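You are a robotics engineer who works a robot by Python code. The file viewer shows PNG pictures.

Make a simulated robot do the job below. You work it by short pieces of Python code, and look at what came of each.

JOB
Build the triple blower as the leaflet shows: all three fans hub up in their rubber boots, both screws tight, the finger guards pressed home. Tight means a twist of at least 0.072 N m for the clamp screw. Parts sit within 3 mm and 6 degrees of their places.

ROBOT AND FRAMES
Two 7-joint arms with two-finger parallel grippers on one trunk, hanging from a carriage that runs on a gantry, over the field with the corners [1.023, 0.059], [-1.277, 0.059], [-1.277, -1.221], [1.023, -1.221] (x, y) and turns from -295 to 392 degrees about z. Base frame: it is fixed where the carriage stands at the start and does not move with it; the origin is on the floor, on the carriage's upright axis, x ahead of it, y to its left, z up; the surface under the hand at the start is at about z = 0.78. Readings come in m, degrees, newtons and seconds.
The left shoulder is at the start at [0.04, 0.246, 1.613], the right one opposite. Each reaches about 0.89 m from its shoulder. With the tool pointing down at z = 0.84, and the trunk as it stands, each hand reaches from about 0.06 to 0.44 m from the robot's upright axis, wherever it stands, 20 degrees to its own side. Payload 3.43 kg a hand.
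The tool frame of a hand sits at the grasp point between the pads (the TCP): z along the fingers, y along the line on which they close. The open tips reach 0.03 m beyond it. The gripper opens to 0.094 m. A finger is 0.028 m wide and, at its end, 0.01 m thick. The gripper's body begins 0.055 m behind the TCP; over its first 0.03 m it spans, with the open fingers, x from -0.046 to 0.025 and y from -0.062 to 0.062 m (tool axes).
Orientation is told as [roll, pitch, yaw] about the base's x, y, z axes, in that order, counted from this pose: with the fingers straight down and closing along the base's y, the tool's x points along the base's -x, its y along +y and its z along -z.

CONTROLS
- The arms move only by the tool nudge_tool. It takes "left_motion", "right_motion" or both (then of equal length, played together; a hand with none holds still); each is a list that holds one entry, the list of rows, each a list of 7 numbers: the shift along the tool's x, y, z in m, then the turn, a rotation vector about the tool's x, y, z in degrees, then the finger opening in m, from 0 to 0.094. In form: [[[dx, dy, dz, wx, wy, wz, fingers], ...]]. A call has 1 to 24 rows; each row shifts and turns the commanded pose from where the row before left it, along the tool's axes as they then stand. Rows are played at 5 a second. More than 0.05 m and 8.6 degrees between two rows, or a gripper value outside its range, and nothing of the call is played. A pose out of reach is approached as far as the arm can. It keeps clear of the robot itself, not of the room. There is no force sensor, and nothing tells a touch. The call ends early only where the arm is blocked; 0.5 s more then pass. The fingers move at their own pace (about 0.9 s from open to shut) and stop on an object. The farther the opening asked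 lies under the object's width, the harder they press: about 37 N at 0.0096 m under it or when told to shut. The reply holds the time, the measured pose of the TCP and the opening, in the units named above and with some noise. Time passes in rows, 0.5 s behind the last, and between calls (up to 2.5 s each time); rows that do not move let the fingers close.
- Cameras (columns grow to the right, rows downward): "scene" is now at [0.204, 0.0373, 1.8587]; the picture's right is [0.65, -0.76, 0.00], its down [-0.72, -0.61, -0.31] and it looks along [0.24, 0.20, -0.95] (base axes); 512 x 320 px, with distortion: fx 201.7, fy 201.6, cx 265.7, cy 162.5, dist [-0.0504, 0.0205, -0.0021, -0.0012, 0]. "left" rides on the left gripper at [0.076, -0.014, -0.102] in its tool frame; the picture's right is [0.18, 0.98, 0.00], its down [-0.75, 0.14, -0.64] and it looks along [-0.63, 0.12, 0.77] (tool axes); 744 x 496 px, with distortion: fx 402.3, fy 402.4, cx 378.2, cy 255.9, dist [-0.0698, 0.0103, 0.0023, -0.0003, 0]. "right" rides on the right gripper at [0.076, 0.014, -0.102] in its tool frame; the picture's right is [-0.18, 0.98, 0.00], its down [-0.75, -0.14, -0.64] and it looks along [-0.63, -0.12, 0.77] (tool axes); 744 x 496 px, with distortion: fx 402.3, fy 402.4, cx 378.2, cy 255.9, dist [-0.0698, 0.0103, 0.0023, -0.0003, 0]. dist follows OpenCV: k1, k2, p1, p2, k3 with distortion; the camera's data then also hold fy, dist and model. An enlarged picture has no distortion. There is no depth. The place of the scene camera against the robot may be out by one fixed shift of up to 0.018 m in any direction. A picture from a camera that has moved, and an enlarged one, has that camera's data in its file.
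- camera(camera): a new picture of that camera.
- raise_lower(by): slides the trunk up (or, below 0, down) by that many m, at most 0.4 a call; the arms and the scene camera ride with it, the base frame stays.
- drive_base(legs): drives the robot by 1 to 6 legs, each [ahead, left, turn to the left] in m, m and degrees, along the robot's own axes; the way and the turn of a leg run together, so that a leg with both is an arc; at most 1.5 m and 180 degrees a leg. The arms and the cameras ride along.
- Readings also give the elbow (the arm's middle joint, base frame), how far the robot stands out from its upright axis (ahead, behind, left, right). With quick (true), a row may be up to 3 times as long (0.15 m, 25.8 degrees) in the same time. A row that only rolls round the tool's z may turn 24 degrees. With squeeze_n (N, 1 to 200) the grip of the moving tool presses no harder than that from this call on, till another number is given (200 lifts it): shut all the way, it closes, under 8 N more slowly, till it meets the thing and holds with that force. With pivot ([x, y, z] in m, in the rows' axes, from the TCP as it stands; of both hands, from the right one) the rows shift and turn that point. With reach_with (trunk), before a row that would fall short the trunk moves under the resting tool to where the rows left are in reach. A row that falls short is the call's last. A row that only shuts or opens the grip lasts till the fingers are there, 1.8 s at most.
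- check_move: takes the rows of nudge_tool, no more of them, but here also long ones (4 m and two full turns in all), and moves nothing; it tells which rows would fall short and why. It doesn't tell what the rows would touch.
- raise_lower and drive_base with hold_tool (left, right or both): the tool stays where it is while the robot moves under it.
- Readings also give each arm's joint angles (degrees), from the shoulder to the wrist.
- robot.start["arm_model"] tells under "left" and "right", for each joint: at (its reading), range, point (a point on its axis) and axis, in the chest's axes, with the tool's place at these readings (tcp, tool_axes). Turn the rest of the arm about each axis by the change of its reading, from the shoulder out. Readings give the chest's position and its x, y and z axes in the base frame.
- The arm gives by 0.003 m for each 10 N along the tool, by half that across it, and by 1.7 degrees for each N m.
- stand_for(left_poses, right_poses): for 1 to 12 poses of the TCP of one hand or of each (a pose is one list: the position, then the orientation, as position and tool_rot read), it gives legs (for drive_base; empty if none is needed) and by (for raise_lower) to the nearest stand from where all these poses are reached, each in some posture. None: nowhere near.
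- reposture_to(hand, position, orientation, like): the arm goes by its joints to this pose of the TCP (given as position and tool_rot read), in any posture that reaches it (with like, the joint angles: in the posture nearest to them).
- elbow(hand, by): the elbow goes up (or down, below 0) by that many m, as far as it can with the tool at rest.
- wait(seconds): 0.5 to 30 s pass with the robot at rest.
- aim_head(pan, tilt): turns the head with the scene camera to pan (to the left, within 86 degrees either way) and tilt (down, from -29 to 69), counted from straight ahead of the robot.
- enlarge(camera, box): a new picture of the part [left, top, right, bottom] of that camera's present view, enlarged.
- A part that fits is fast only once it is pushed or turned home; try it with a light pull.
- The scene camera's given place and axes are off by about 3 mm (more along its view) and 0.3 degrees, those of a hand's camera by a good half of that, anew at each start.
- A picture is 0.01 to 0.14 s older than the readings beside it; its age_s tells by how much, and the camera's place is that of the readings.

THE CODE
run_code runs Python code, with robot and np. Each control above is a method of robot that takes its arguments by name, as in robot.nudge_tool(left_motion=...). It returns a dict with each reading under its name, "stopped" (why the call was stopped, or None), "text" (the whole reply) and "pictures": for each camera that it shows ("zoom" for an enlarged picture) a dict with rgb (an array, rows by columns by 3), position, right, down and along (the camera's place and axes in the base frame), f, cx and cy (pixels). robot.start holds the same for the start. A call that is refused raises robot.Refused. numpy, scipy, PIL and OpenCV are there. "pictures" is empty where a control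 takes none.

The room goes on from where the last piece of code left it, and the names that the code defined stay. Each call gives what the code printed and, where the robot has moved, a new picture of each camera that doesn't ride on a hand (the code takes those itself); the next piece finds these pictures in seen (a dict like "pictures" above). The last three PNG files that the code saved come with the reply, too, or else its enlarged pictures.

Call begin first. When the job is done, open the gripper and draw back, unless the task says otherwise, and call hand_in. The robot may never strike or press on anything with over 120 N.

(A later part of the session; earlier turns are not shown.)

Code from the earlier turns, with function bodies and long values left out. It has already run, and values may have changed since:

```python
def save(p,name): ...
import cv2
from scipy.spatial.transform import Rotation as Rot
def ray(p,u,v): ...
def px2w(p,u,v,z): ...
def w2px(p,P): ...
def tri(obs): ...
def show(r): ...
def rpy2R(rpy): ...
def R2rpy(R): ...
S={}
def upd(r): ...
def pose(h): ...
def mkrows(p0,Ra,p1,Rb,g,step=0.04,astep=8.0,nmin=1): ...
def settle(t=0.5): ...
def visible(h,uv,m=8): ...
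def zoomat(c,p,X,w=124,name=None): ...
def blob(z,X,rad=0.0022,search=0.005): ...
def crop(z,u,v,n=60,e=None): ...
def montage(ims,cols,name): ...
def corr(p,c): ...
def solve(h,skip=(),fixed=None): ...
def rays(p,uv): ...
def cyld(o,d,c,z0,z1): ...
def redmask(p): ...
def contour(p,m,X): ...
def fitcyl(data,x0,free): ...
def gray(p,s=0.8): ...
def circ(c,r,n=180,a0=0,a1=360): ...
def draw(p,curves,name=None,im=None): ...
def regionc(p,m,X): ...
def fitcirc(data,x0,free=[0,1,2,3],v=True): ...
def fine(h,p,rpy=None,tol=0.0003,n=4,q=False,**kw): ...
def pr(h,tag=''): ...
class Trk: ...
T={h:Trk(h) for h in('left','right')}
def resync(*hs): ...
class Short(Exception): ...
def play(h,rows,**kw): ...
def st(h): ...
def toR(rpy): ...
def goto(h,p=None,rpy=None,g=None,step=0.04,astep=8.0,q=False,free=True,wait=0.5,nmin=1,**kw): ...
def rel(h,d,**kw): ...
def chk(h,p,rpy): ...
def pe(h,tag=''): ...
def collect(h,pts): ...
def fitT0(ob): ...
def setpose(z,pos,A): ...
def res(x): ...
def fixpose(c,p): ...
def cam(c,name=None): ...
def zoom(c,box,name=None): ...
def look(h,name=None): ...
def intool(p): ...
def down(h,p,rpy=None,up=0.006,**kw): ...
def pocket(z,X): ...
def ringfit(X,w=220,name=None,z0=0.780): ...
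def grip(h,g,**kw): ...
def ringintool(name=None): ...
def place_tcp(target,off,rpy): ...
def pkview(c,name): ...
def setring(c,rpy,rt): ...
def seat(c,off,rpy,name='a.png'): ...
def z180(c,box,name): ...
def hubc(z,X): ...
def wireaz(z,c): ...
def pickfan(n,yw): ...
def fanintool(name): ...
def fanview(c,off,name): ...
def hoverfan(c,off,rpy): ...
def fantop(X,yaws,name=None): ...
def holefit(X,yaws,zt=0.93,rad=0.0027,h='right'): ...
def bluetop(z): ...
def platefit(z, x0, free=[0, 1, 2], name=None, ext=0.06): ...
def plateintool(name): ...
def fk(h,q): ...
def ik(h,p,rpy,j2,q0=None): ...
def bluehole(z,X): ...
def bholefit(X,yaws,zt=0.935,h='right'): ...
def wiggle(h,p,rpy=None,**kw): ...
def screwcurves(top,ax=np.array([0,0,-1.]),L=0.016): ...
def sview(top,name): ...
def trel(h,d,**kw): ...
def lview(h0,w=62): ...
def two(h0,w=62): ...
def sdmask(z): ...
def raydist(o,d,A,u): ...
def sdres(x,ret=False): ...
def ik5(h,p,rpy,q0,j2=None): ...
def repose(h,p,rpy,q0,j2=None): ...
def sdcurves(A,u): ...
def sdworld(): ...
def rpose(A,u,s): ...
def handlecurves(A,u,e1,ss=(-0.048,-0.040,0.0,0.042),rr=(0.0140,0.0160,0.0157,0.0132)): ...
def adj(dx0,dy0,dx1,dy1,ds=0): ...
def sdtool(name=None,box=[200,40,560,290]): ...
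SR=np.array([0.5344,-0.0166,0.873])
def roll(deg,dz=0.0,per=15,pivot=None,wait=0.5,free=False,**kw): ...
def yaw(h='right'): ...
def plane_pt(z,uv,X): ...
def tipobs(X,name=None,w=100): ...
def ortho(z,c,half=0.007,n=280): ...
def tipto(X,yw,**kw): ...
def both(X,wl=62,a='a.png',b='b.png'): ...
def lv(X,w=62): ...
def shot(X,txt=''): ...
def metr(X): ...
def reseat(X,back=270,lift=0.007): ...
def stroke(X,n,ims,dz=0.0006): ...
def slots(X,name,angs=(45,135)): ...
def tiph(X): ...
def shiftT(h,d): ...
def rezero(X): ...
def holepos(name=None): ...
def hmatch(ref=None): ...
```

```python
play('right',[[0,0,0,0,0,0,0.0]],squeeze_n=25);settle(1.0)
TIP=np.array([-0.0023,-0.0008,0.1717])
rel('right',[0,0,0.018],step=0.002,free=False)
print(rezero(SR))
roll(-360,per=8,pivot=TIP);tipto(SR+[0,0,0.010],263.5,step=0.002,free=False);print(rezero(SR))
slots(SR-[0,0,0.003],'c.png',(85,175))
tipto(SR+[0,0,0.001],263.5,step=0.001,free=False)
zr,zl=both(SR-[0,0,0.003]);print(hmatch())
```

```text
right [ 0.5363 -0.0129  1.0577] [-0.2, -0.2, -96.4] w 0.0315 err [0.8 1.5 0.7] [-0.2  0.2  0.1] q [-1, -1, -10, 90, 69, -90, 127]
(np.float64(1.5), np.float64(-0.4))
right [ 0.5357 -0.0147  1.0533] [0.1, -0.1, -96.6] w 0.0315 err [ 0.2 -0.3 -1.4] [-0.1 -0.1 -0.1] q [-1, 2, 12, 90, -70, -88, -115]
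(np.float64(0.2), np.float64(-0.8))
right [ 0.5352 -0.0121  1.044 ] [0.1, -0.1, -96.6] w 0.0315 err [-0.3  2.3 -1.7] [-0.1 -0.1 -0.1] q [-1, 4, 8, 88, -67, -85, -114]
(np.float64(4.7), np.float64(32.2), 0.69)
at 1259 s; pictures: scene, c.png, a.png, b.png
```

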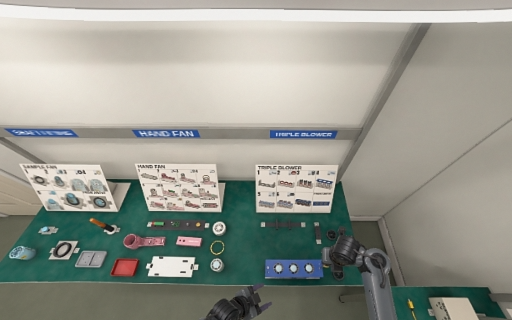

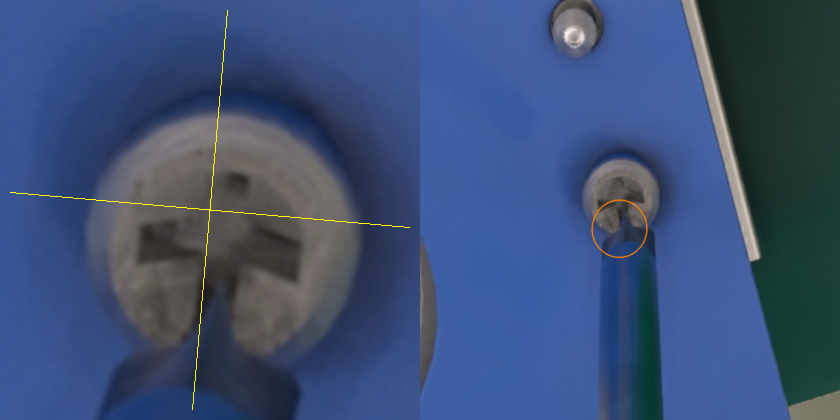

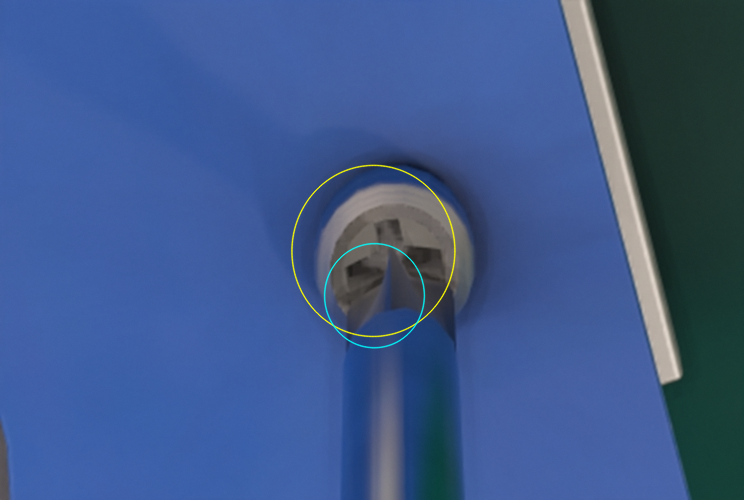

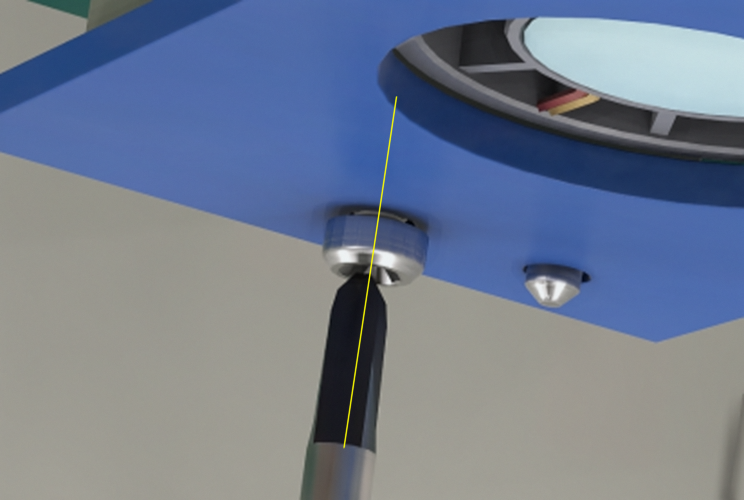

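```python
TIP=np.array([-0.0031,0.0,0.1717])
rel('right',[0,0.0002,-0.0058],step=0.0008,free=False);print(metr(SR))
play('right',[[0,0,0,0,0,0,0.0]],squeeze_n=6);settle(1.0)
z0,a0=holepos()
def camyaw():
    p=cam('right');r=p['rep'];A=np.stack([r['right'],r['down'],r['along']],1);B=np.stack([p['right'],p['down'],p['along']],1)
    return round(float(np.degrees(Rot.from_matrix(A@B.T).as_rotvec()[2])),2)
def steps(X,n,deg,ims,dzper=0.0008/360,lim=25):
    for i in range(n):
        roll(deg,dz=dzper*deg,per=5,pivot=TIP);m=hmatch()
        print(round(yaw()),[float(x) for x in m],S['right_grip_width'],'ez',T['right'].err()[0][2].round(1),'lag',camyaw(),metr(X));ims.append(shot(X,round(yaw())))
        if abs(m[0])>lim or m[2]<0.45: print('slip');break
ims=[];steps(SR,8,45,ims);montage(ims,4,'m.png')
```

```text
right [ 0.5348 -0.0136  1.0407] [0.1, -0.2, -96.6] w 0.0315 err [-0.7  0.6  0.8] [-0.2 -0.1 -0.1] q [-1, 5, 8, 88, -67, -84, -114]
(116.9, 390.0)
-142 [-0.4, -1.0, 0.97] 0.0316 ez 2.5 lag -0.22 (119.5, 385.1)
174 [-1.5, 0.2, 0.93] 0.0316 ez 2.4 lag -0.07 (120.1, 389.1)
128 [-2.4, 0.9, 0.97] 0.0316 ez 1.5 lag 0.34 (120.7, 384.9)
84 [-2.1, 3.0, 0.97] 0.0316 ez 0.5 lag 0.11 (124.6, 389.9)
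38 [-2.6, 5.2, 0.95] 0.0316 ez 2.2 lag -0.15 (124.3, 384.4)
-6 [-2.1, 9.2, 0.95] 0.0316 ez 2.7 lag -0.09 (126.0, 386.7)
-51 [-1.0, 8.9, 0.96] 0.0316 ez 0.5 lag 0.0 (125.9, 382.3)
-96 [0.5, 10.7, 0.98] 0.0316 ez 1.0 lag -0.13 (126.1, 387.4)
at 1284 s; pictures: scene, m.png
```

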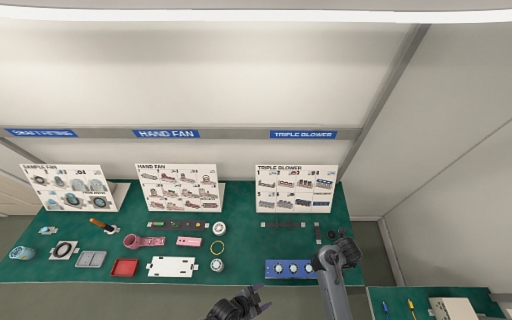

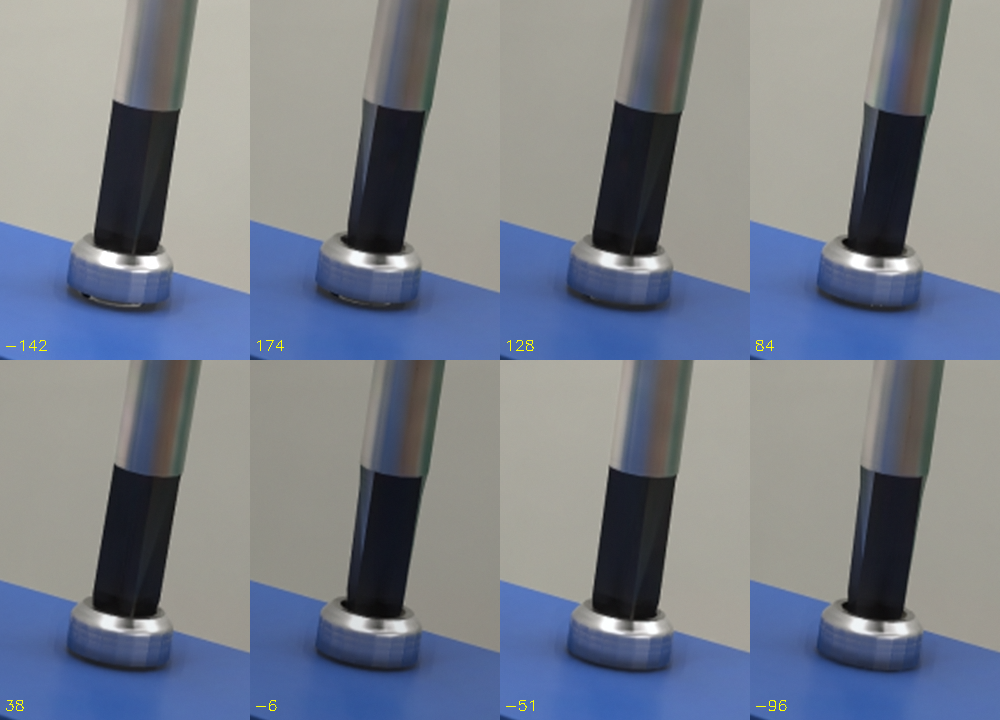

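```python
def relift(X,yw,zs=0.001,angs=None):
    play('right',[[0,0,0,0,0,0,0.0]],squeeze_n=25);settle(1.0)
    rel('right',[0,0,0.018],step=0.002,free=False,q=True);print('rezero',rezero(X))
    back=(yw-yaw())%360; back=back+360 if back<60 else back
    roll(-back,per=8,pivot=TIP);tipto(X+[0,0,0.018],yw,step=0.002,free=False,q=True);print('rezero',rezero(X))
    slots(X-[0,0,0.0035],'c.png',angs or ((yw+1.5)%90,(yw+1.5)%90+90))
    tipto(X+[0,0,zs],yw,step=0.001,free=False)
    return both(X-[0,0,0.0035])
TIP[2]=0.1709
SR2=SR+[0.0002,0.0003,0]
zr,zl=relift(SR2,263.5,0.0)
```

```text
rezero (np.float64(1.1), np.float64(-0.1))
rezero (np.float64(-0.4), np.float64(-0.2))
right [ 0.5342 -0.0126  1.0433] [0.1, -0.1, -96.6] w 0.0315 err [-0.8  0.6 -0.6] [-0.1 -0.1 -0.1] q [-2, 4, 8, 89, -63, -85, -118]
at 1305 s; pictures: scene, c.png, a.png, b.png
```

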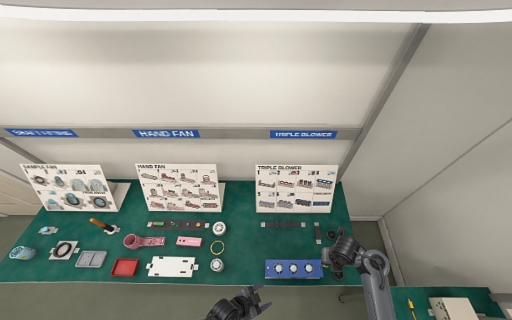

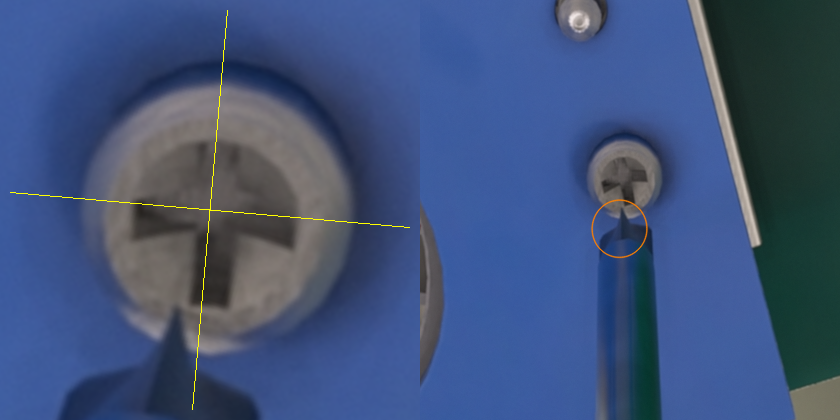

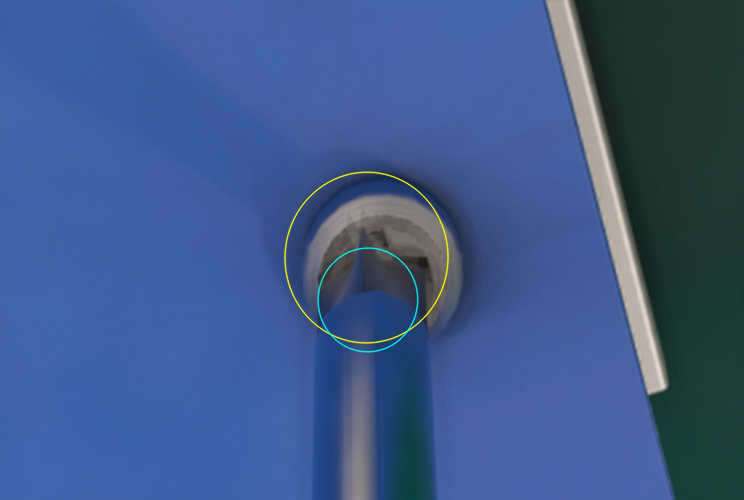

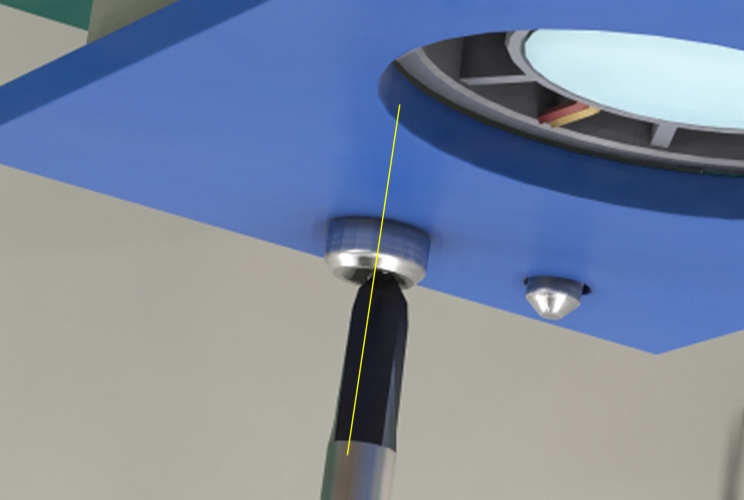

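```python
rel('right',[0.0005,-0.0005,-0.0058],step=0.0008,free=False);print(metr(SR))
play('right',[[0,0,0,0,0,0,0.0]],squeeze_n=6);settle(1.0)
z0,a0=holepos()
ims=[];steps(SR,12,15,ims);montage(ims[-4:],4,'m.png')
```

```text
right [ 0.5341 -0.0141  1.0402] [0.0, -0.2, -96.5] w 0.0315 err [-1.4 -0.4  2.1] [-0.2  0.   0. ] q [-2, 5, 7, 88, -63, -84, -118]
(125.3, 384.8)
-111 [-0.2, -1.7, 0.98] 0.032 ez 2.6 lag -0.05 (125.1, 380.7)
-127 [-1.3, -3.8, 0.98] 0.032 ez 2.6 lag -0.23 (126.1, 375.3)
-142 [-2.8, -3.2, 0.96] 0.032 ez 2.2 lag -0.17 (127.0, 381.4)
-157 [-3.5, -3.1, 0.95] 0.032 ez 2.0 lag -0.1 (127.2, 381.8)
-172 [-1.7, 1.3, 0.94] 0.032 ez 1.9 lag -0.04 (127.8, 382.2)
173 [-2.2, 2.0, 0.94] 0.032 ez 2.3 lag -0.08 (129.1, 386.8)
158 [-2.3, 2.8, 0.94] 0.032 ez 1.4 lag -0.02 (128.5, 380.8)
144 [-2.0, 3.1, 0.96] 0.032 ez 1.4 lag -0.23 (127.3, 376.8)
128 [-2.3, 2.9, 0.96] 0.032 ez 1.7 lag 0.14 (130.2, 383.3)
114 [-1.9, 2.9, 0.97] 0.032 ez 1.4 lag -0.11 (129.1, 382.1)
99 [-1.7, 4.3, 0.97] 0.032 ez 2.2 lag -0.13 (130.1, 383.1)
84 [-2.7, 4.8, 0.97] 0.032 ez 1.1 lag 0.08 (131.2, 387.1)
at 1327 s; pictures: scene, m.png
```

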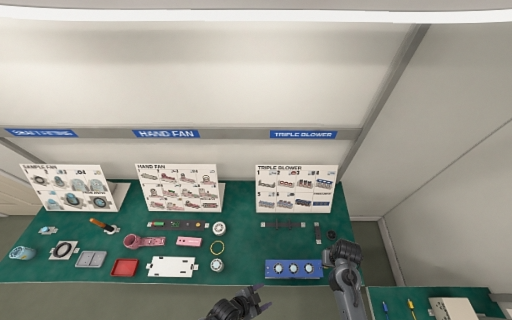

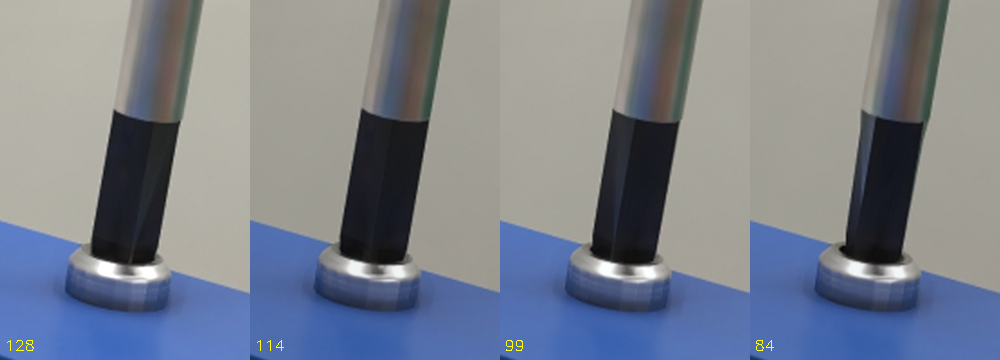

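```python
ims=[];steps(SR,12,15,ims);montage(ims[-4:],4,'m.png')
```

```text
69 [-2.9, 6.0, 0.96] 0.032 ez 1.2 lag 0.18 (130.0, 381.9)
54 [-3.3, 6.1, 0.96] 0.032 ez 2.7 lag 0.07 (129.1, 375.1)
39 [-1.7, 9.3, 0.95] 0.032 ez 0.6 lag 0.02 (130.1, 380.6)
23 [-4.5, 10.8, 0.94] 0.032 ez 2.2 lag 0.15 (130.5, 381.2)
8 [-2.3, 11.7, 0.95] 0.032 ez 1.5 lag 0.4 (130.9, 380.8)
-7 [-4.0, 12.1, 0.95] 0.0321 ez 1.7 lag 0.05 (131.9, 386.6)
-22 [-5.0, 12.4, 0.94] 0.0321 ez 1.7 lag 0.12 (130.8, 380.8)
-37 [-10.0, 18.2, 0.89] 0.0323 ez 1.2 lag 0.1 (129.5, 375.2)
-52 [-15.6, 18.8, 0.83] 0.0322 ez 1.7 lag 0.27 (130.1, 381.5)
-66 [-33.6, 33.1, 0.62] 0.0331 ez 0.9 lag 0.1 (129.5, 380.3)
slip
at 1342 s; pictures: scene, m.png
```

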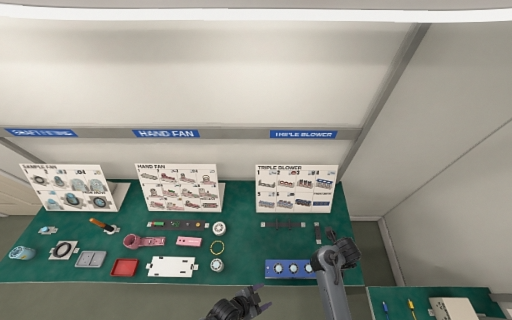

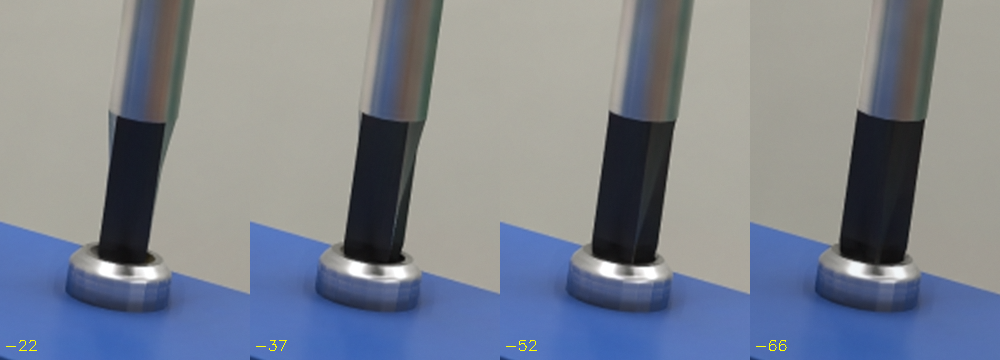

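```python
print(cam('right','tmp.jpg') is None, S['right_tool_rot'],yaw())
roll(-4,per=2,pivot=TIP);print(hmatch(),S['right_grip_width'])
rel('right',[0,0,0.018],step=0.002,free=False)
play('right',[[0,0,0,0,0,0,0.0]],squeeze_n=30);settle(1.0);print(hmatch(),S['right_grip_width'])
slots(SR-[0,0,0.0035],'c.png',((yaw()+1.5)%90,(yaw()+1.5)%90+90))
z=lv(SR);draw(z,[],'a.png');print(tiph(SR));sdtool('b.png');
```

```text
False [-0.1, 0.1, -66.4] -66.49999999999999
(np.float64(-34.3), np.float64(32.8), 0.63) 0.0331
right [ 0.5345 -0.0143  1.0562] [-0.2, 0.2, -62.7] w 0.0331 err [ 0.8 -0.2  0.8] [ 0.1  0.3 -0.2] q [-1, -2, -9, 90, 71, -88, 90]
(np.float64(-33.1), np.float64(33.0), 0.64) 0.0328
('lat -0.46 h 14.72 | minus cmd: lat 0.02 h 3.25', array([ 0.1, -0.8,  1.6]))
at 1348 s; pictures: scene, c.png, a.png, b.png
```

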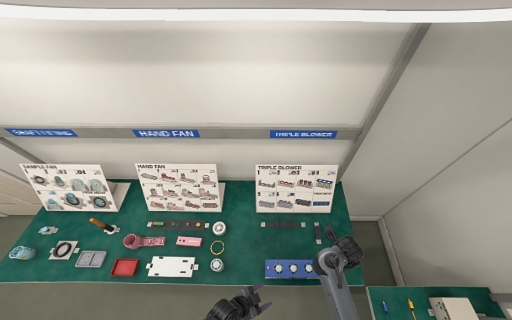

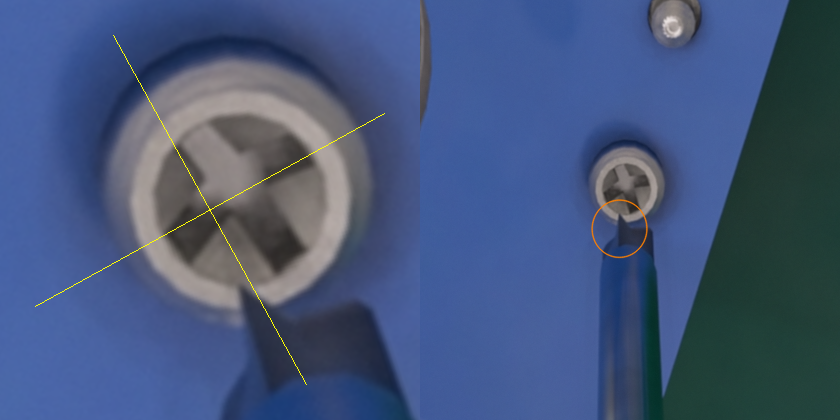

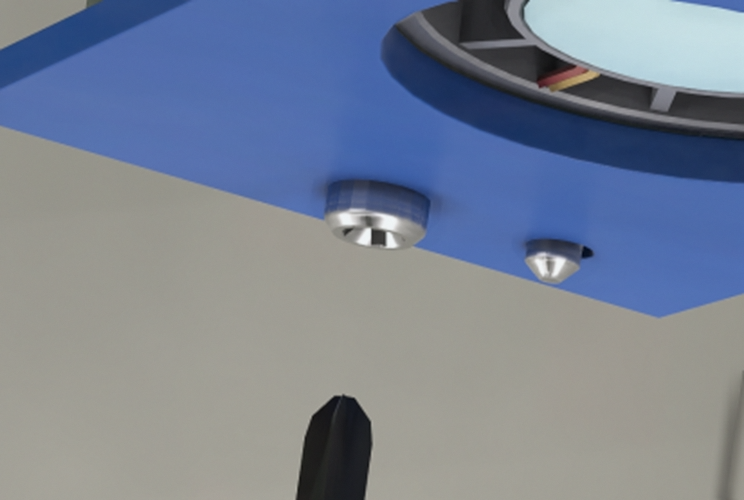

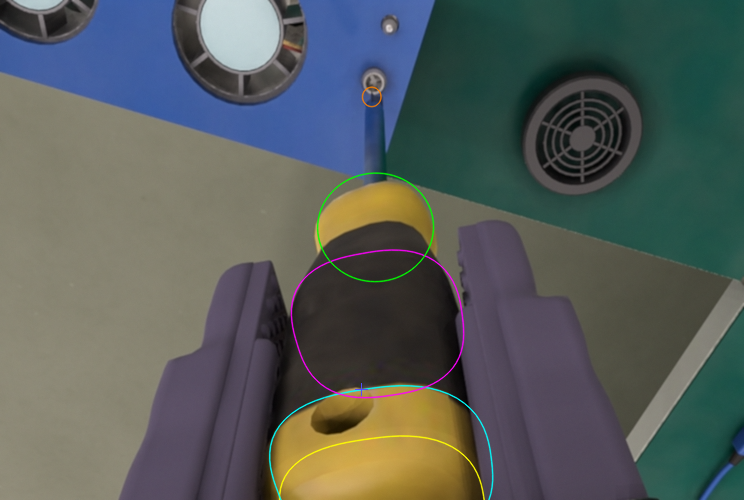

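```python
TIP=np.array([-0.0031,0.0001,0.1685])
rel('right',[0,0,0.03],q=True);roll(-200,per=8,pivot=TIP)
r=upd(robot.drive_base(legs=[[0.0,0.236,0]]));print(r['stopped']); resync(); print(S['chest position'],S['robot x, y, heading']);st('right');st('left')
SL=np.array([0.2984,-0.0153,0.873])
for d in ([0.04,0.03,0.04],[-0.05,0.02,0.04],[0,0.04,0.035],[0,0,0.035]): tipto(SL+d,135,q=True)
ims=[]
for yw in (135,225):
    roll(((yaw()-yw+180)%360)-180,per=8,pivot=TIP,free=True) if abs(((yaw()-yw+180)%360)-180)>1 else None
    tipto(SL+[0,0,0.024],yw,step=0.003)
    p=look('right');z=zoomat('right',p,SL,124);im=ortho(z,SL,n=350)
    for a in (0,90): cv2.line(im,(int(175-170*np.cos(np.radians(a))),int(175+170*np.sin(np.radians(a)))),(int(175+170*np.cos(np.radians(a))),int(175-170*np.sin(np.radians(a)))),(255,255,0),1)
    ims.append(im)
montage(ims,2,'m.png');z,t,b=tipobs(SL,'a.png');print(t,b,tiph(SL))
```

```text
None
[0.0503, -0.3981, 1.6204] [0.0505, -0.4, 90.5]
right [ 0.3043 -0.0216  1.0854] [0.0, 0.2, 137.4] w 0.0328 err [0. 0. 0.] [0. 0. 0.] q [-9, -2, 7, 103, -18, -94, -36]
left [ 0.0386 -0.1311  0.9541] [-0.4, -39.9, 26.2] w 0.0606 err [0. 0. 0.] [0. 0. 0.] q [-23, -7, -5, 81, -33, -34, -38]
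right [ 0.3022 -0.0173  1.0653] [-0.1, -0.2, 135.0] w 0.0327 err [ 1.3  0.1 -0.2] [ 0.2  0.1 -0. ] q [-9, -1, 6, 100, -16, -91, -34]
right [ 0.3017 -0.0129  1.0656] [-0.2, -0.2, -135.2] w 0.0327 err [1.  0.1 0.1] [ 0.   0.3 -0.2] q [-3, -2, 14, 94, -59, -92, -90]
(np.float64(350.2647058823529), np.int64(334)) (np.float64(345.6121212121212), np.float64(373.9909090909091)) ('lat -1.14 h 24.33 | minus cmd: lat -1.13 h 0.32', array([1. , 0.1, 0.1]))
at 1370 s; pictures: scene, m.png, a.png
```

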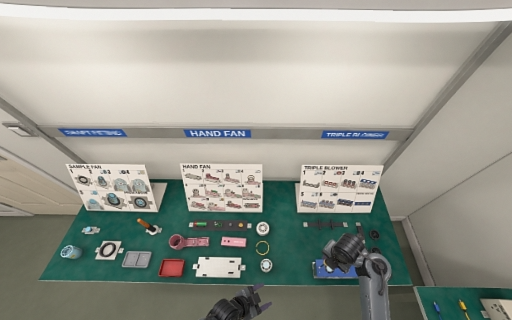

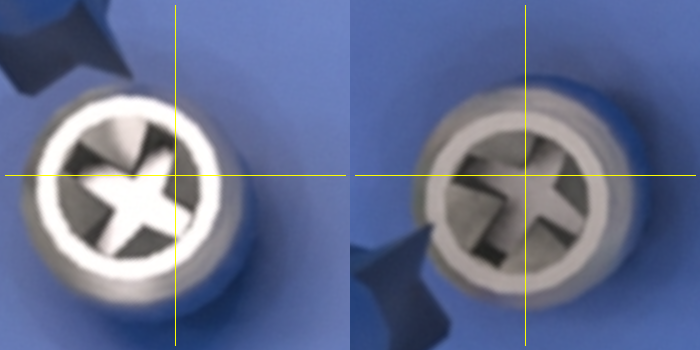

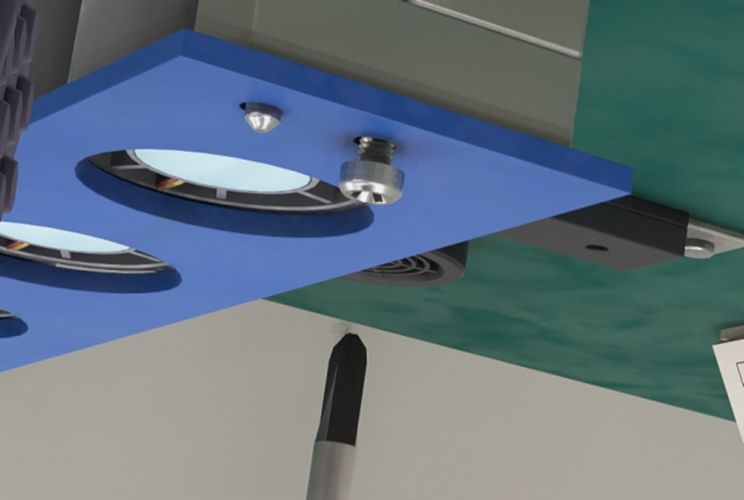

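```python
SL=np.array([0.2978,-0.0158,0.873])
tipto(SL+[0,0,0.012],235.5,step=0.003,q=True);tipto(SL+[0,0,0.0045],235.5,step=0.0012)
zr,zl=both(SL)
```

```text
right [ 0.3003 -0.0124  1.0457] [0.0, -0.2, -124.6] w 0.0327 err [ 0.7  0.7 -0.3] [-0.2  0.1 -0.1] q [-2, 3, 9, 90, -61, -86, -93]
at 1374 s; pictures: scene, a.png, b.png
```

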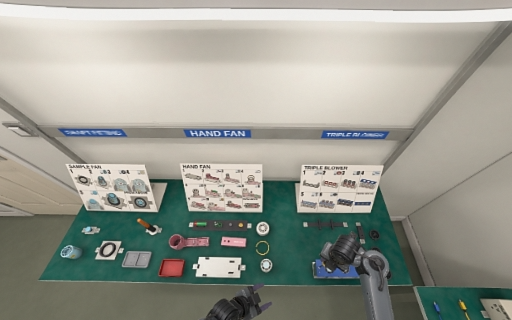

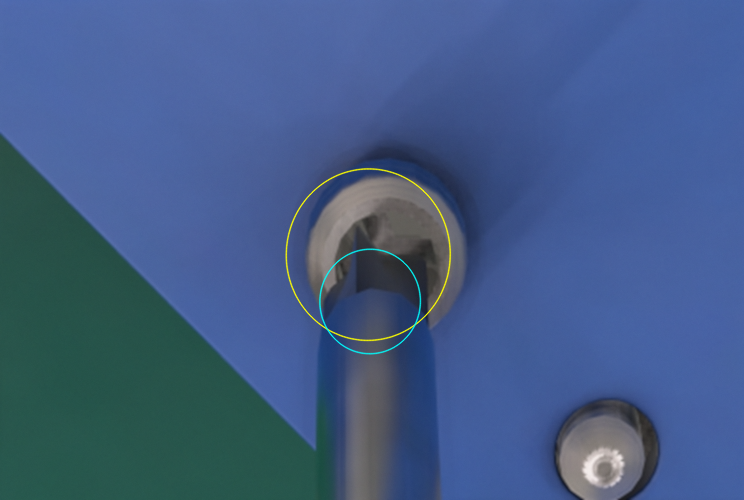

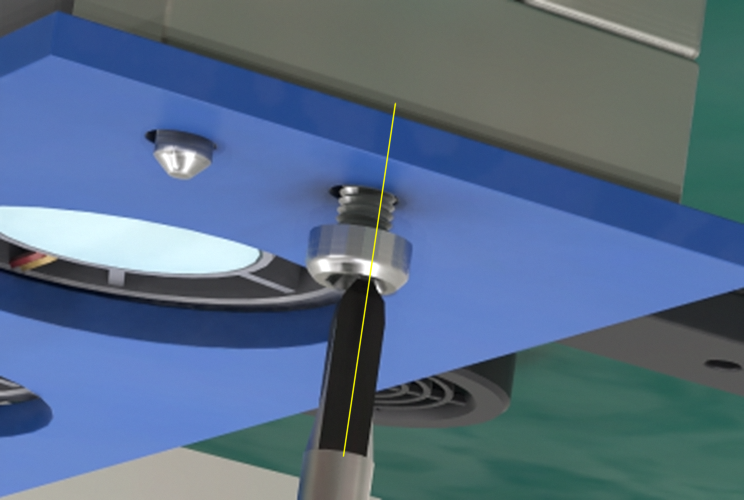

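```python
ims=[]
rel('right',[0.0003,-0.0004,-0.0058],step=0.0008,free=False);print(metr(SL));ims.append(shot(SL,'seat'))
for i in range(4):
    roll(90,dz=0.0002,per=8,pivot=TIP);print(round(yaw()),metr(SL),T['right'].err()[0].round(1));ims.append(shot(SL,round(yaw())))
montage(ims,5,'m.png');print(S['allow'])
```

```text
right [ 0.3013 -0.0128  1.0421] [0.0, -0.2, -124.6] w 0.0327 err [1.4 0.7 1.9] [-0.2  0.1 -0.1] q [-2, 4, 8, 89, -60, -86, -93]
(82.1, 396.0)
145 (85.1, 395.8) [-0.3  3.   3. ]
55 (90.1, 399.1) [1.9 0.7 2.4]
-35 (91.1, 393.7) [-0.1  1.3  3.2]
-125 (93.3, 394.3) [-0.7  1.7  2.9]
["right joints allow a turn about the tool's z of: [10.0, -360.0]"]
at 1390 s; pictures: scene, m.png
```

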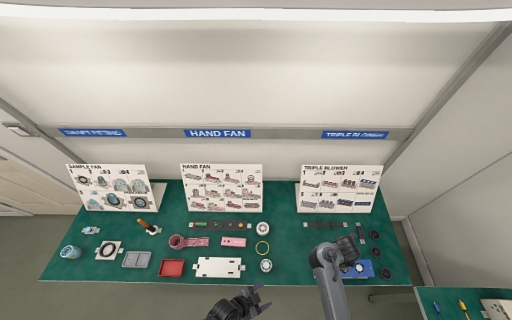

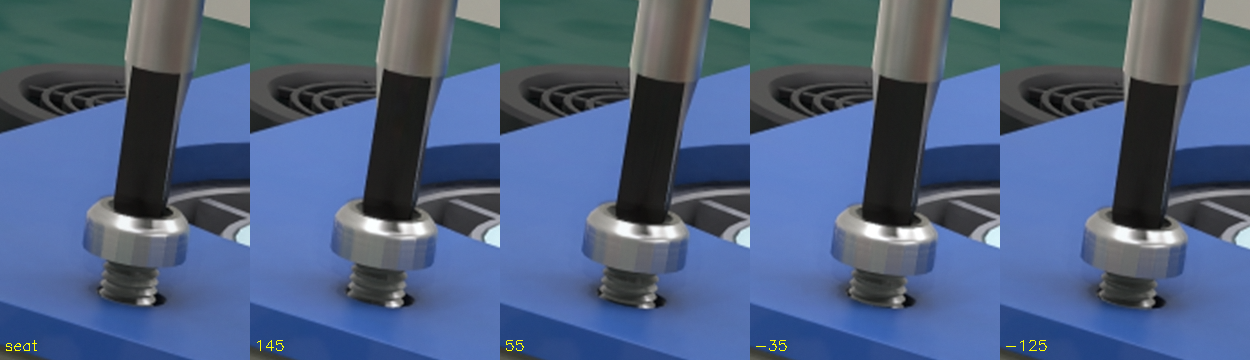

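```python
SLc=SL+[0.0003,-0.0004,0];adv=0.0009
def cycle(X,yw,adv,press=0.0026):
    rel('right',[0,0,0.029+adv],step=0.003,free=False,q=True)
    roll(-360,per=8,pivot=TIP);tipto(X+[0,0,0.026],yw,step=0.002,free=False,q=True);rz=rezero(X)
    tipto(X+[0,0,0.012],yw,step=0.003,free=False,q=True);tipto(X+[0,0,0.0055-adv],yw,step=0.0012,free=False,q=True)
    h=shot(X,'hover')
    rel('right',[0,0,-0.0042-press],step=0.0008,free=False,q=True);return rz,h
ims=[];e=metr(SL)
for k in range(3):
    rz,h=cycle(SLc,235.5,adv);s_=metr(SL);print('rezero',rz,'seated',s_,T['right'].err()[0].round(1));ims.append(h)
    if e[0]-s_[0]>4.5: print('NOT SEATED');ims.append(shot(SL,'bad'));break
    roll(360,dz=0.0008,per=8,pivot=TIP);e=metr(SL);print('end',e,T['right'].err()[0].round(1));ims.append(shot(SL,'end'));adv+=0.0008
    if e[0]-s_[0]<6: print('NO ADVANCE');break
montage(ims,6,'m.png')
```

```text
rezero (np.float64(0.5), np.float64(-0.8)) seated (91.5, 396.2) [1.5 1.  2.2]
end (101.4, 394.8) [1.6 0.6 2.4]
rezero (np.float64(-0.6), np.float64(-1.3)) seated (100.2, 394.3) [1.1 2.1 3.9]
end (109.2, 390.7) [1.7 1.3 3. ]
rezero (np.float64(1.7), np.float64(-1.3)) seated (107.9, 391.0) [-1.   1.2  2.7]
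end (119.1, 391.1) [0.8 1.2 3.2]
at 1484 s; pictures: scene, m.png
```

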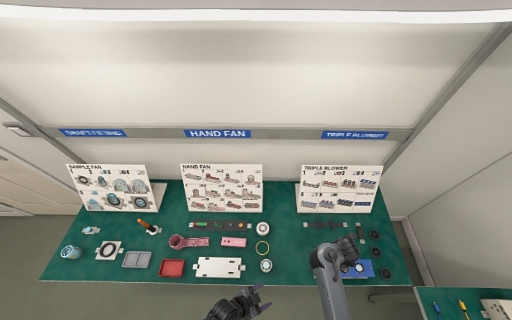

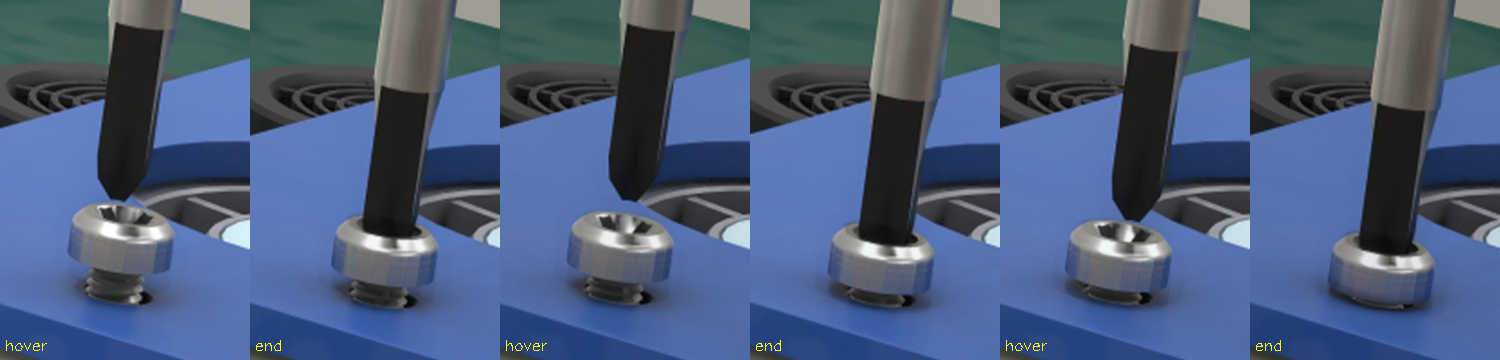

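```python
rz,h=cycle(SLc,235.5,adv,press=0.002);s_=metr(SL);print('rezero',rz,'seated',s_,T['right'].err()[0].round(1))
assert e[0]-s_[0]<4.5
play('right',[[0,0,0,0,0,0,0.0]],squeeze_n=6);settle(1.0)
z0,a0=holepos('a.png')
ims=[];steps(SL,8,45,ims,lim=12);montage(ims,4,'m.png')
```

```text
rezero (np.float64(-0.1), np.float64(-1.7)) seated (117.5, 392.2) [-0.4  1.9  1.6]
-170 [1.4, -0.9, 0.98] 0.0331 ez 2.0 lag -0.22 (119.6, 411.2)
146 [2.7, -3.0, 0.97] 0.0331 ez 2.0 lag 0.16 (121.3, 391.4)
101 [1.1, -2.9, 0.98] 0.0331 ez 2.4 lag -0.27 (122.5, 395.5)
56 [1.8, -1.8, 0.97] 0.0331 ez 1.3 lag -0.16 (124.5, 390.8)
10 [1.7, 2.9, 0.96] 0.0331 ez 1.9 lag -0.08 (125.9, 395.1)
-34 [4.4, 6.2, 0.94] 0.0331 ez 0.8 lag 0.05 (126.3, 388.0)
-79 [8.2, 5.1, 0.94] 0.033 ez 1.4 lag 0.3 (126.8, 393.7)
-124 [11.5, 3.1, 0.92] 0.0328 ez 1.2 lag -0.07 (125.4, 387.4)
at 1528 s; pictures: scene, a.png, m.png
```

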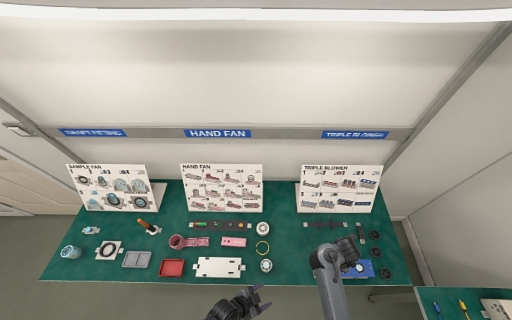

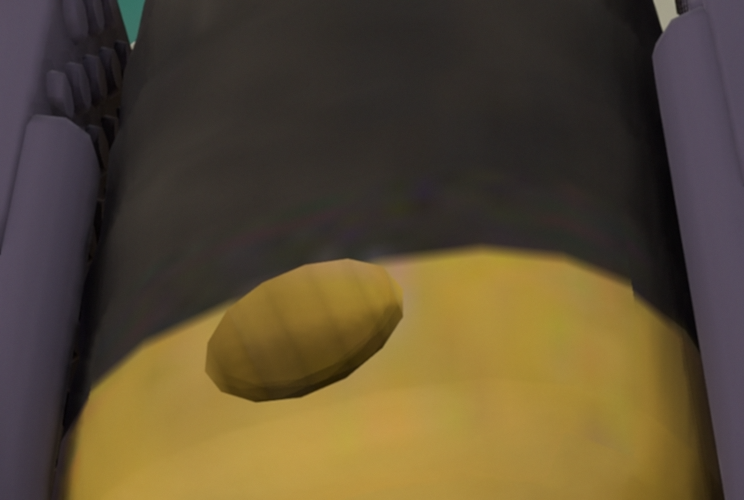

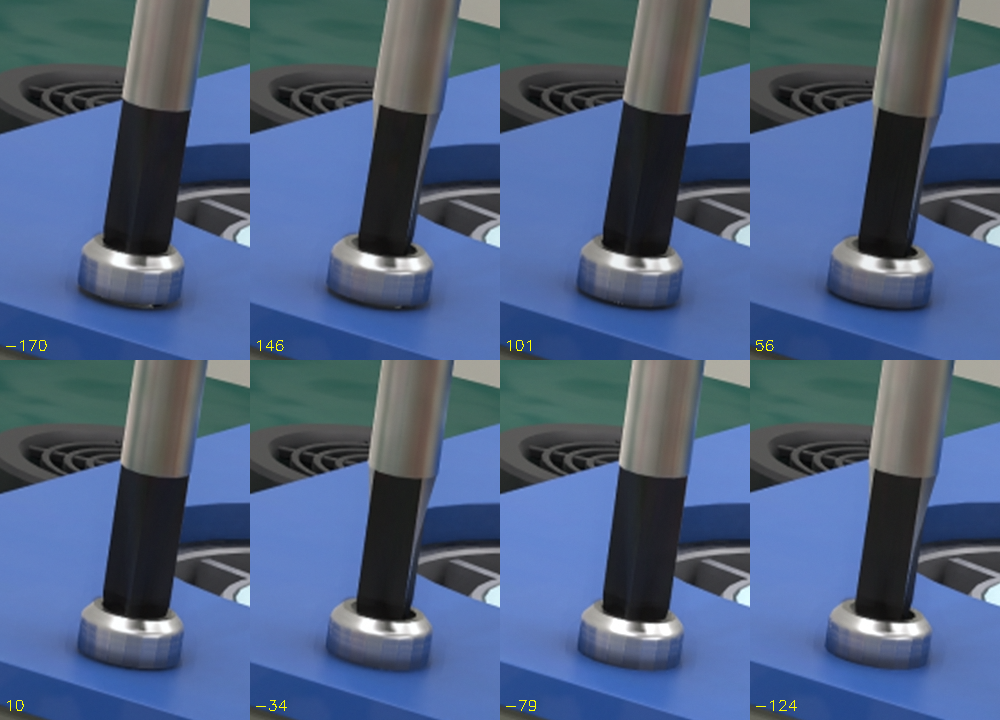

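```python
play('right',[[0,0,0,0,0,0,0.0]],squeeze_n=25);settle(1.0)
adv=0.0041;TIP[2]=0.1683
rel('right',[0,0,0.029+adv],step=0.003,free=False,q=True)
roll(-360,per=8,pivot=TIP);tipto(SLc+[0,0,0.026],235.5,step=0.002,free=False,q=True);print(rezero(SLc))
slots(SLc-[0,0,0.004],'c.png',(62,152))
tipto(SLc+[0,0,0.010],236,step=0.003,free=False,q=True);tipto(SLc+[0,0,0.005-adv],236,step=0.0012,free=False)
zr,zl=both(SLc-[0,0,0.004])
```

```text
(np.float64(1.3), np.float64(-0.5))
right [ 0.3001 -0.0123  1.0419] [0.2, -0.1, -124.2] w 0.0323 err [ 0.3  1.3 -0.3] [-0.2 -0.1 -0.2] q [-1, 5, 7, 88, -66, -84, -87]
at 1549 s; pictures: scene, c.png, a.png, b.png
```

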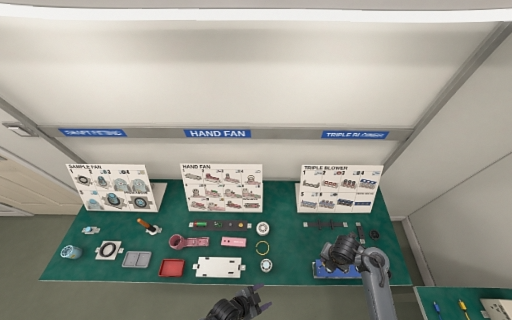

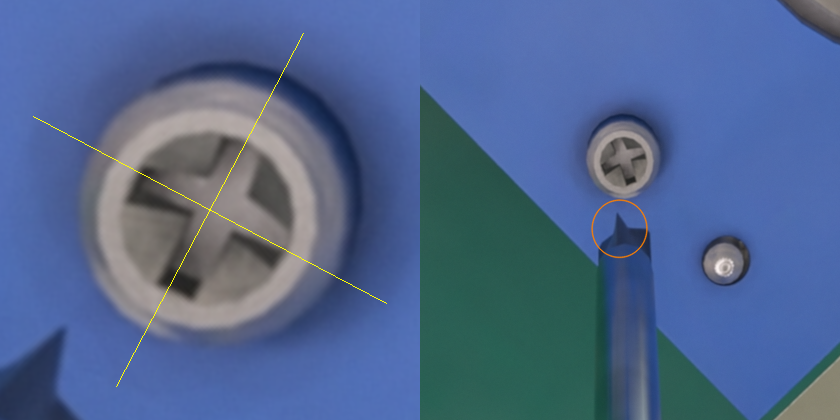

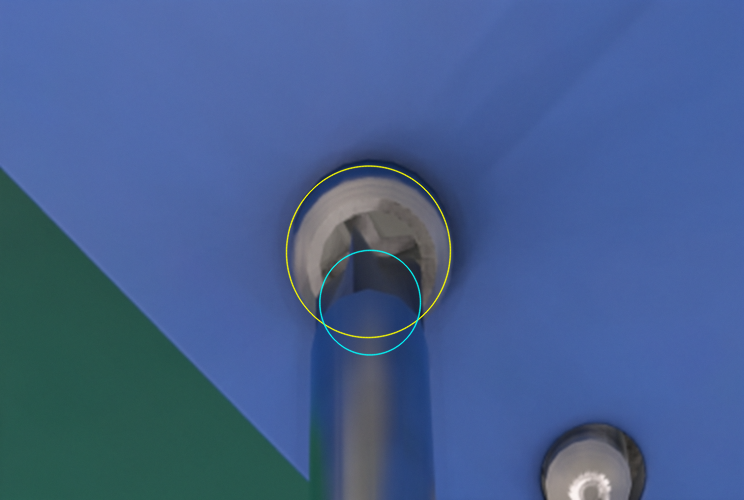

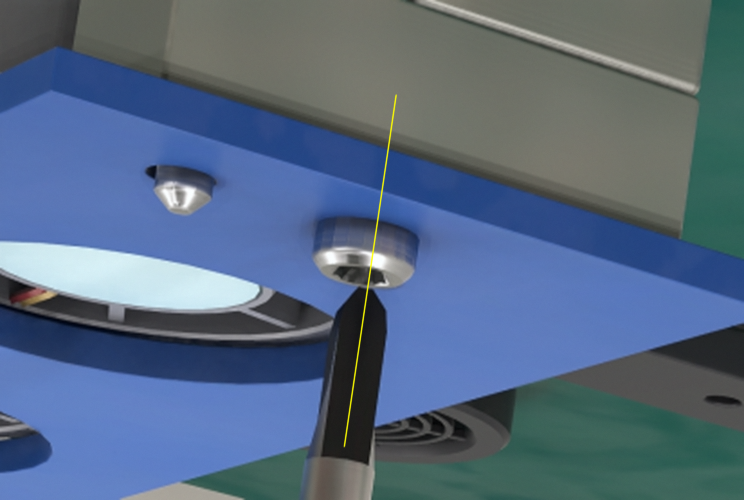

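```python
rel('right',[0.0002,-0.0003,-0.0068],step=0.0008,free=False);print(metr(SL))
play('right',[[0,0,0,0,0,0,0.0]],squeeze_n=6);settle(1.0)
z0,a0=holepos()
def steps(X,n,deg,ims,dzper=0.0008/360,lim=25):
    for i in range(n):
        roll(deg,dz=dzper*deg,per=5,pivot=TIP);m=hmatch();mm=metr(X)
        print(round(yaw()),[float(x) for x in m],S['right_grip_width'],'ez',T['right'].err()[0][2].round(1),'lag',camyaw(),mm);ims.append(shot(X,round(yaw())))
        if m[0]<-lim or m[2]<0.45: print('slip');break
        if mm[0]<120: print('riding up');break
ims=[];steps(SL,16,15,ims,lim=16);montage(ims[-4:],4,'m.png')
```

```text
right [ 0.2999 -0.0106  1.0378] [0.4, -0.3, -124.1] w 0.0321 err [-0.1  3.3  2.4] [-0.5 -0.2 -0.1] q [-1, 6, 6, 87, -65, -83, -86]
(126.3, 386.5)
-139 [-0.3, 3.6, 0.98] 0.0326 ez 2.3 lag 0.1 (129.5, 391.9)
-154 [-0.0, 2.8, 0.98] 0.0326 ez 1.7 lag -0.04 (128.9, 395.0)
-169 [-0.1, 4.2, 0.98] 0.0326 ez 1.6 lag -0.0 (128.3, 393.3)
176 [-2.0, 6.8, 0.98] 0.0324 ez 2.2 lag -0.06 (131.2, 397.1)
161 [-1.2, 9.1, 0.97] 0.0324 ez 1.3 lag -0.06 (129.9, 394.7)
146 [-0.7, 10.0, 0.96] 0.0324 ez 1.6 lag 0.12 (128.8, 389.3)
131 [-0.6, 13.2, 0.96] 0.0324 ez 2.0 lag -0.18 (129.5, 394.3)
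116 [-0.5, 14.0, 0.96] 0.0324 ez 1.5 lag -0.09 (128.8, 399.5)
101 [0.1, 18.2, 0.97] 0.0324 ez 2.2 lag 0.02 (130.4, 393.6)
86 [-0.5, 18.3, 0.97] 0.0325 ez 1.8 lag 0.17 (131.4, 395.2)
71 [-2.0, 21.2, 0.97] 0.0331 ez 1.8 lag 0.43 (130.3, 395.1)
56 [-18.8, 32.9, 0.8] 0.0336 ez 1.2 lag 0.41 (130.0, 391.8)
slip
at 1572 s; pictures: scene, m.png
```

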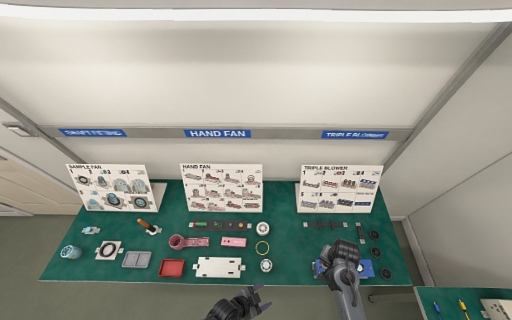

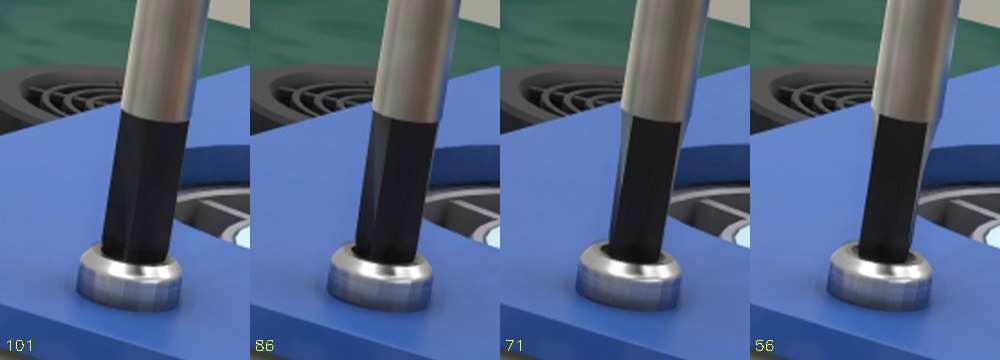

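```python
roll(-4,per=2,pivot=TIP)
rel('right',[0,0,0.032],step=0.002,free=False)
play('right',[[0,0,0,0,0,0,0.0]],squeeze_n=30);settle(1.0);print(hmatch(),S['right_grip_width'])
slots(SLc-[0,0,0.004],'c.png',((yaw()+7)%90,(yaw()+7)%90+90))
z=lv(SL);draw(z,[],'a.png')
TIP[2]=0.1659
rel('right',[0,0,0.025],q=True,free=False);roll(-60,per=8,pivot=TIP)
r=upd(robot.drive_base(legs=[[0.0,-0.236,0]]));print(r['stopped']); resync(); print(S['chest position'],S['robot x, y, heading']);st('right');st('left')
for d in ([0.04,0.03,0.04],[-0.05,0.02,0.04],[0,0.04,0.035],[0,0,0.035]): tipto(SR2+d,116,q=True)
tipto(SR2+[0,0,0.022],116,step=0.003);print(tiph(SR2))
slots(SR2-[0,0,0.004],'b.png',(33,123))
```

```text
right [ 0.2995 -0.0192  1.0665] [0.2, 0.0, 60.0] w 0.0336 err [ 2.7  0.  -0.5] [ 0.1  0.2 -0. ] q [-9, 1, -4, 100, 20, -91, 15]
(np.float64(-18.6), np.float64(30.0), 0.8) 0.033
None
[0.2856, -0.3965, 1.6202] [0.2854, -0.3986, 90.6]
right [ 0.5362 -0.0158  1.0921] [0.2, 0.1, 119.7] w 0.033 err [0. 0. 0.] [0. 0. 0.] q [-9, -1, 3, 104, -6, -95, -26]
left [ 0.2751 -0.1291  0.9528] [-0.4, -39.8, 26.2] w 0.0606 err [0. 0. 0.] [0. 0. 0.] q [-23, -7, -5, 81, -33, -34, -38]
right [ 0.5371 -0.0191  1.0612] [-0.4, -0.1, 116.1] w 0.033 err [ 0.9 -0.1  0.3] [ 0.2 -0.3  0.1] q [-10, 0, 2, 100, -4, -90, -23]
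('lat -1.77 h 20.09 | minus cmd: lat -1.71 h -1.95', array([ 0.9, -0.1,  0.3]))
at 1594 s; pictures: scene, c.png, a.png, b.png
```

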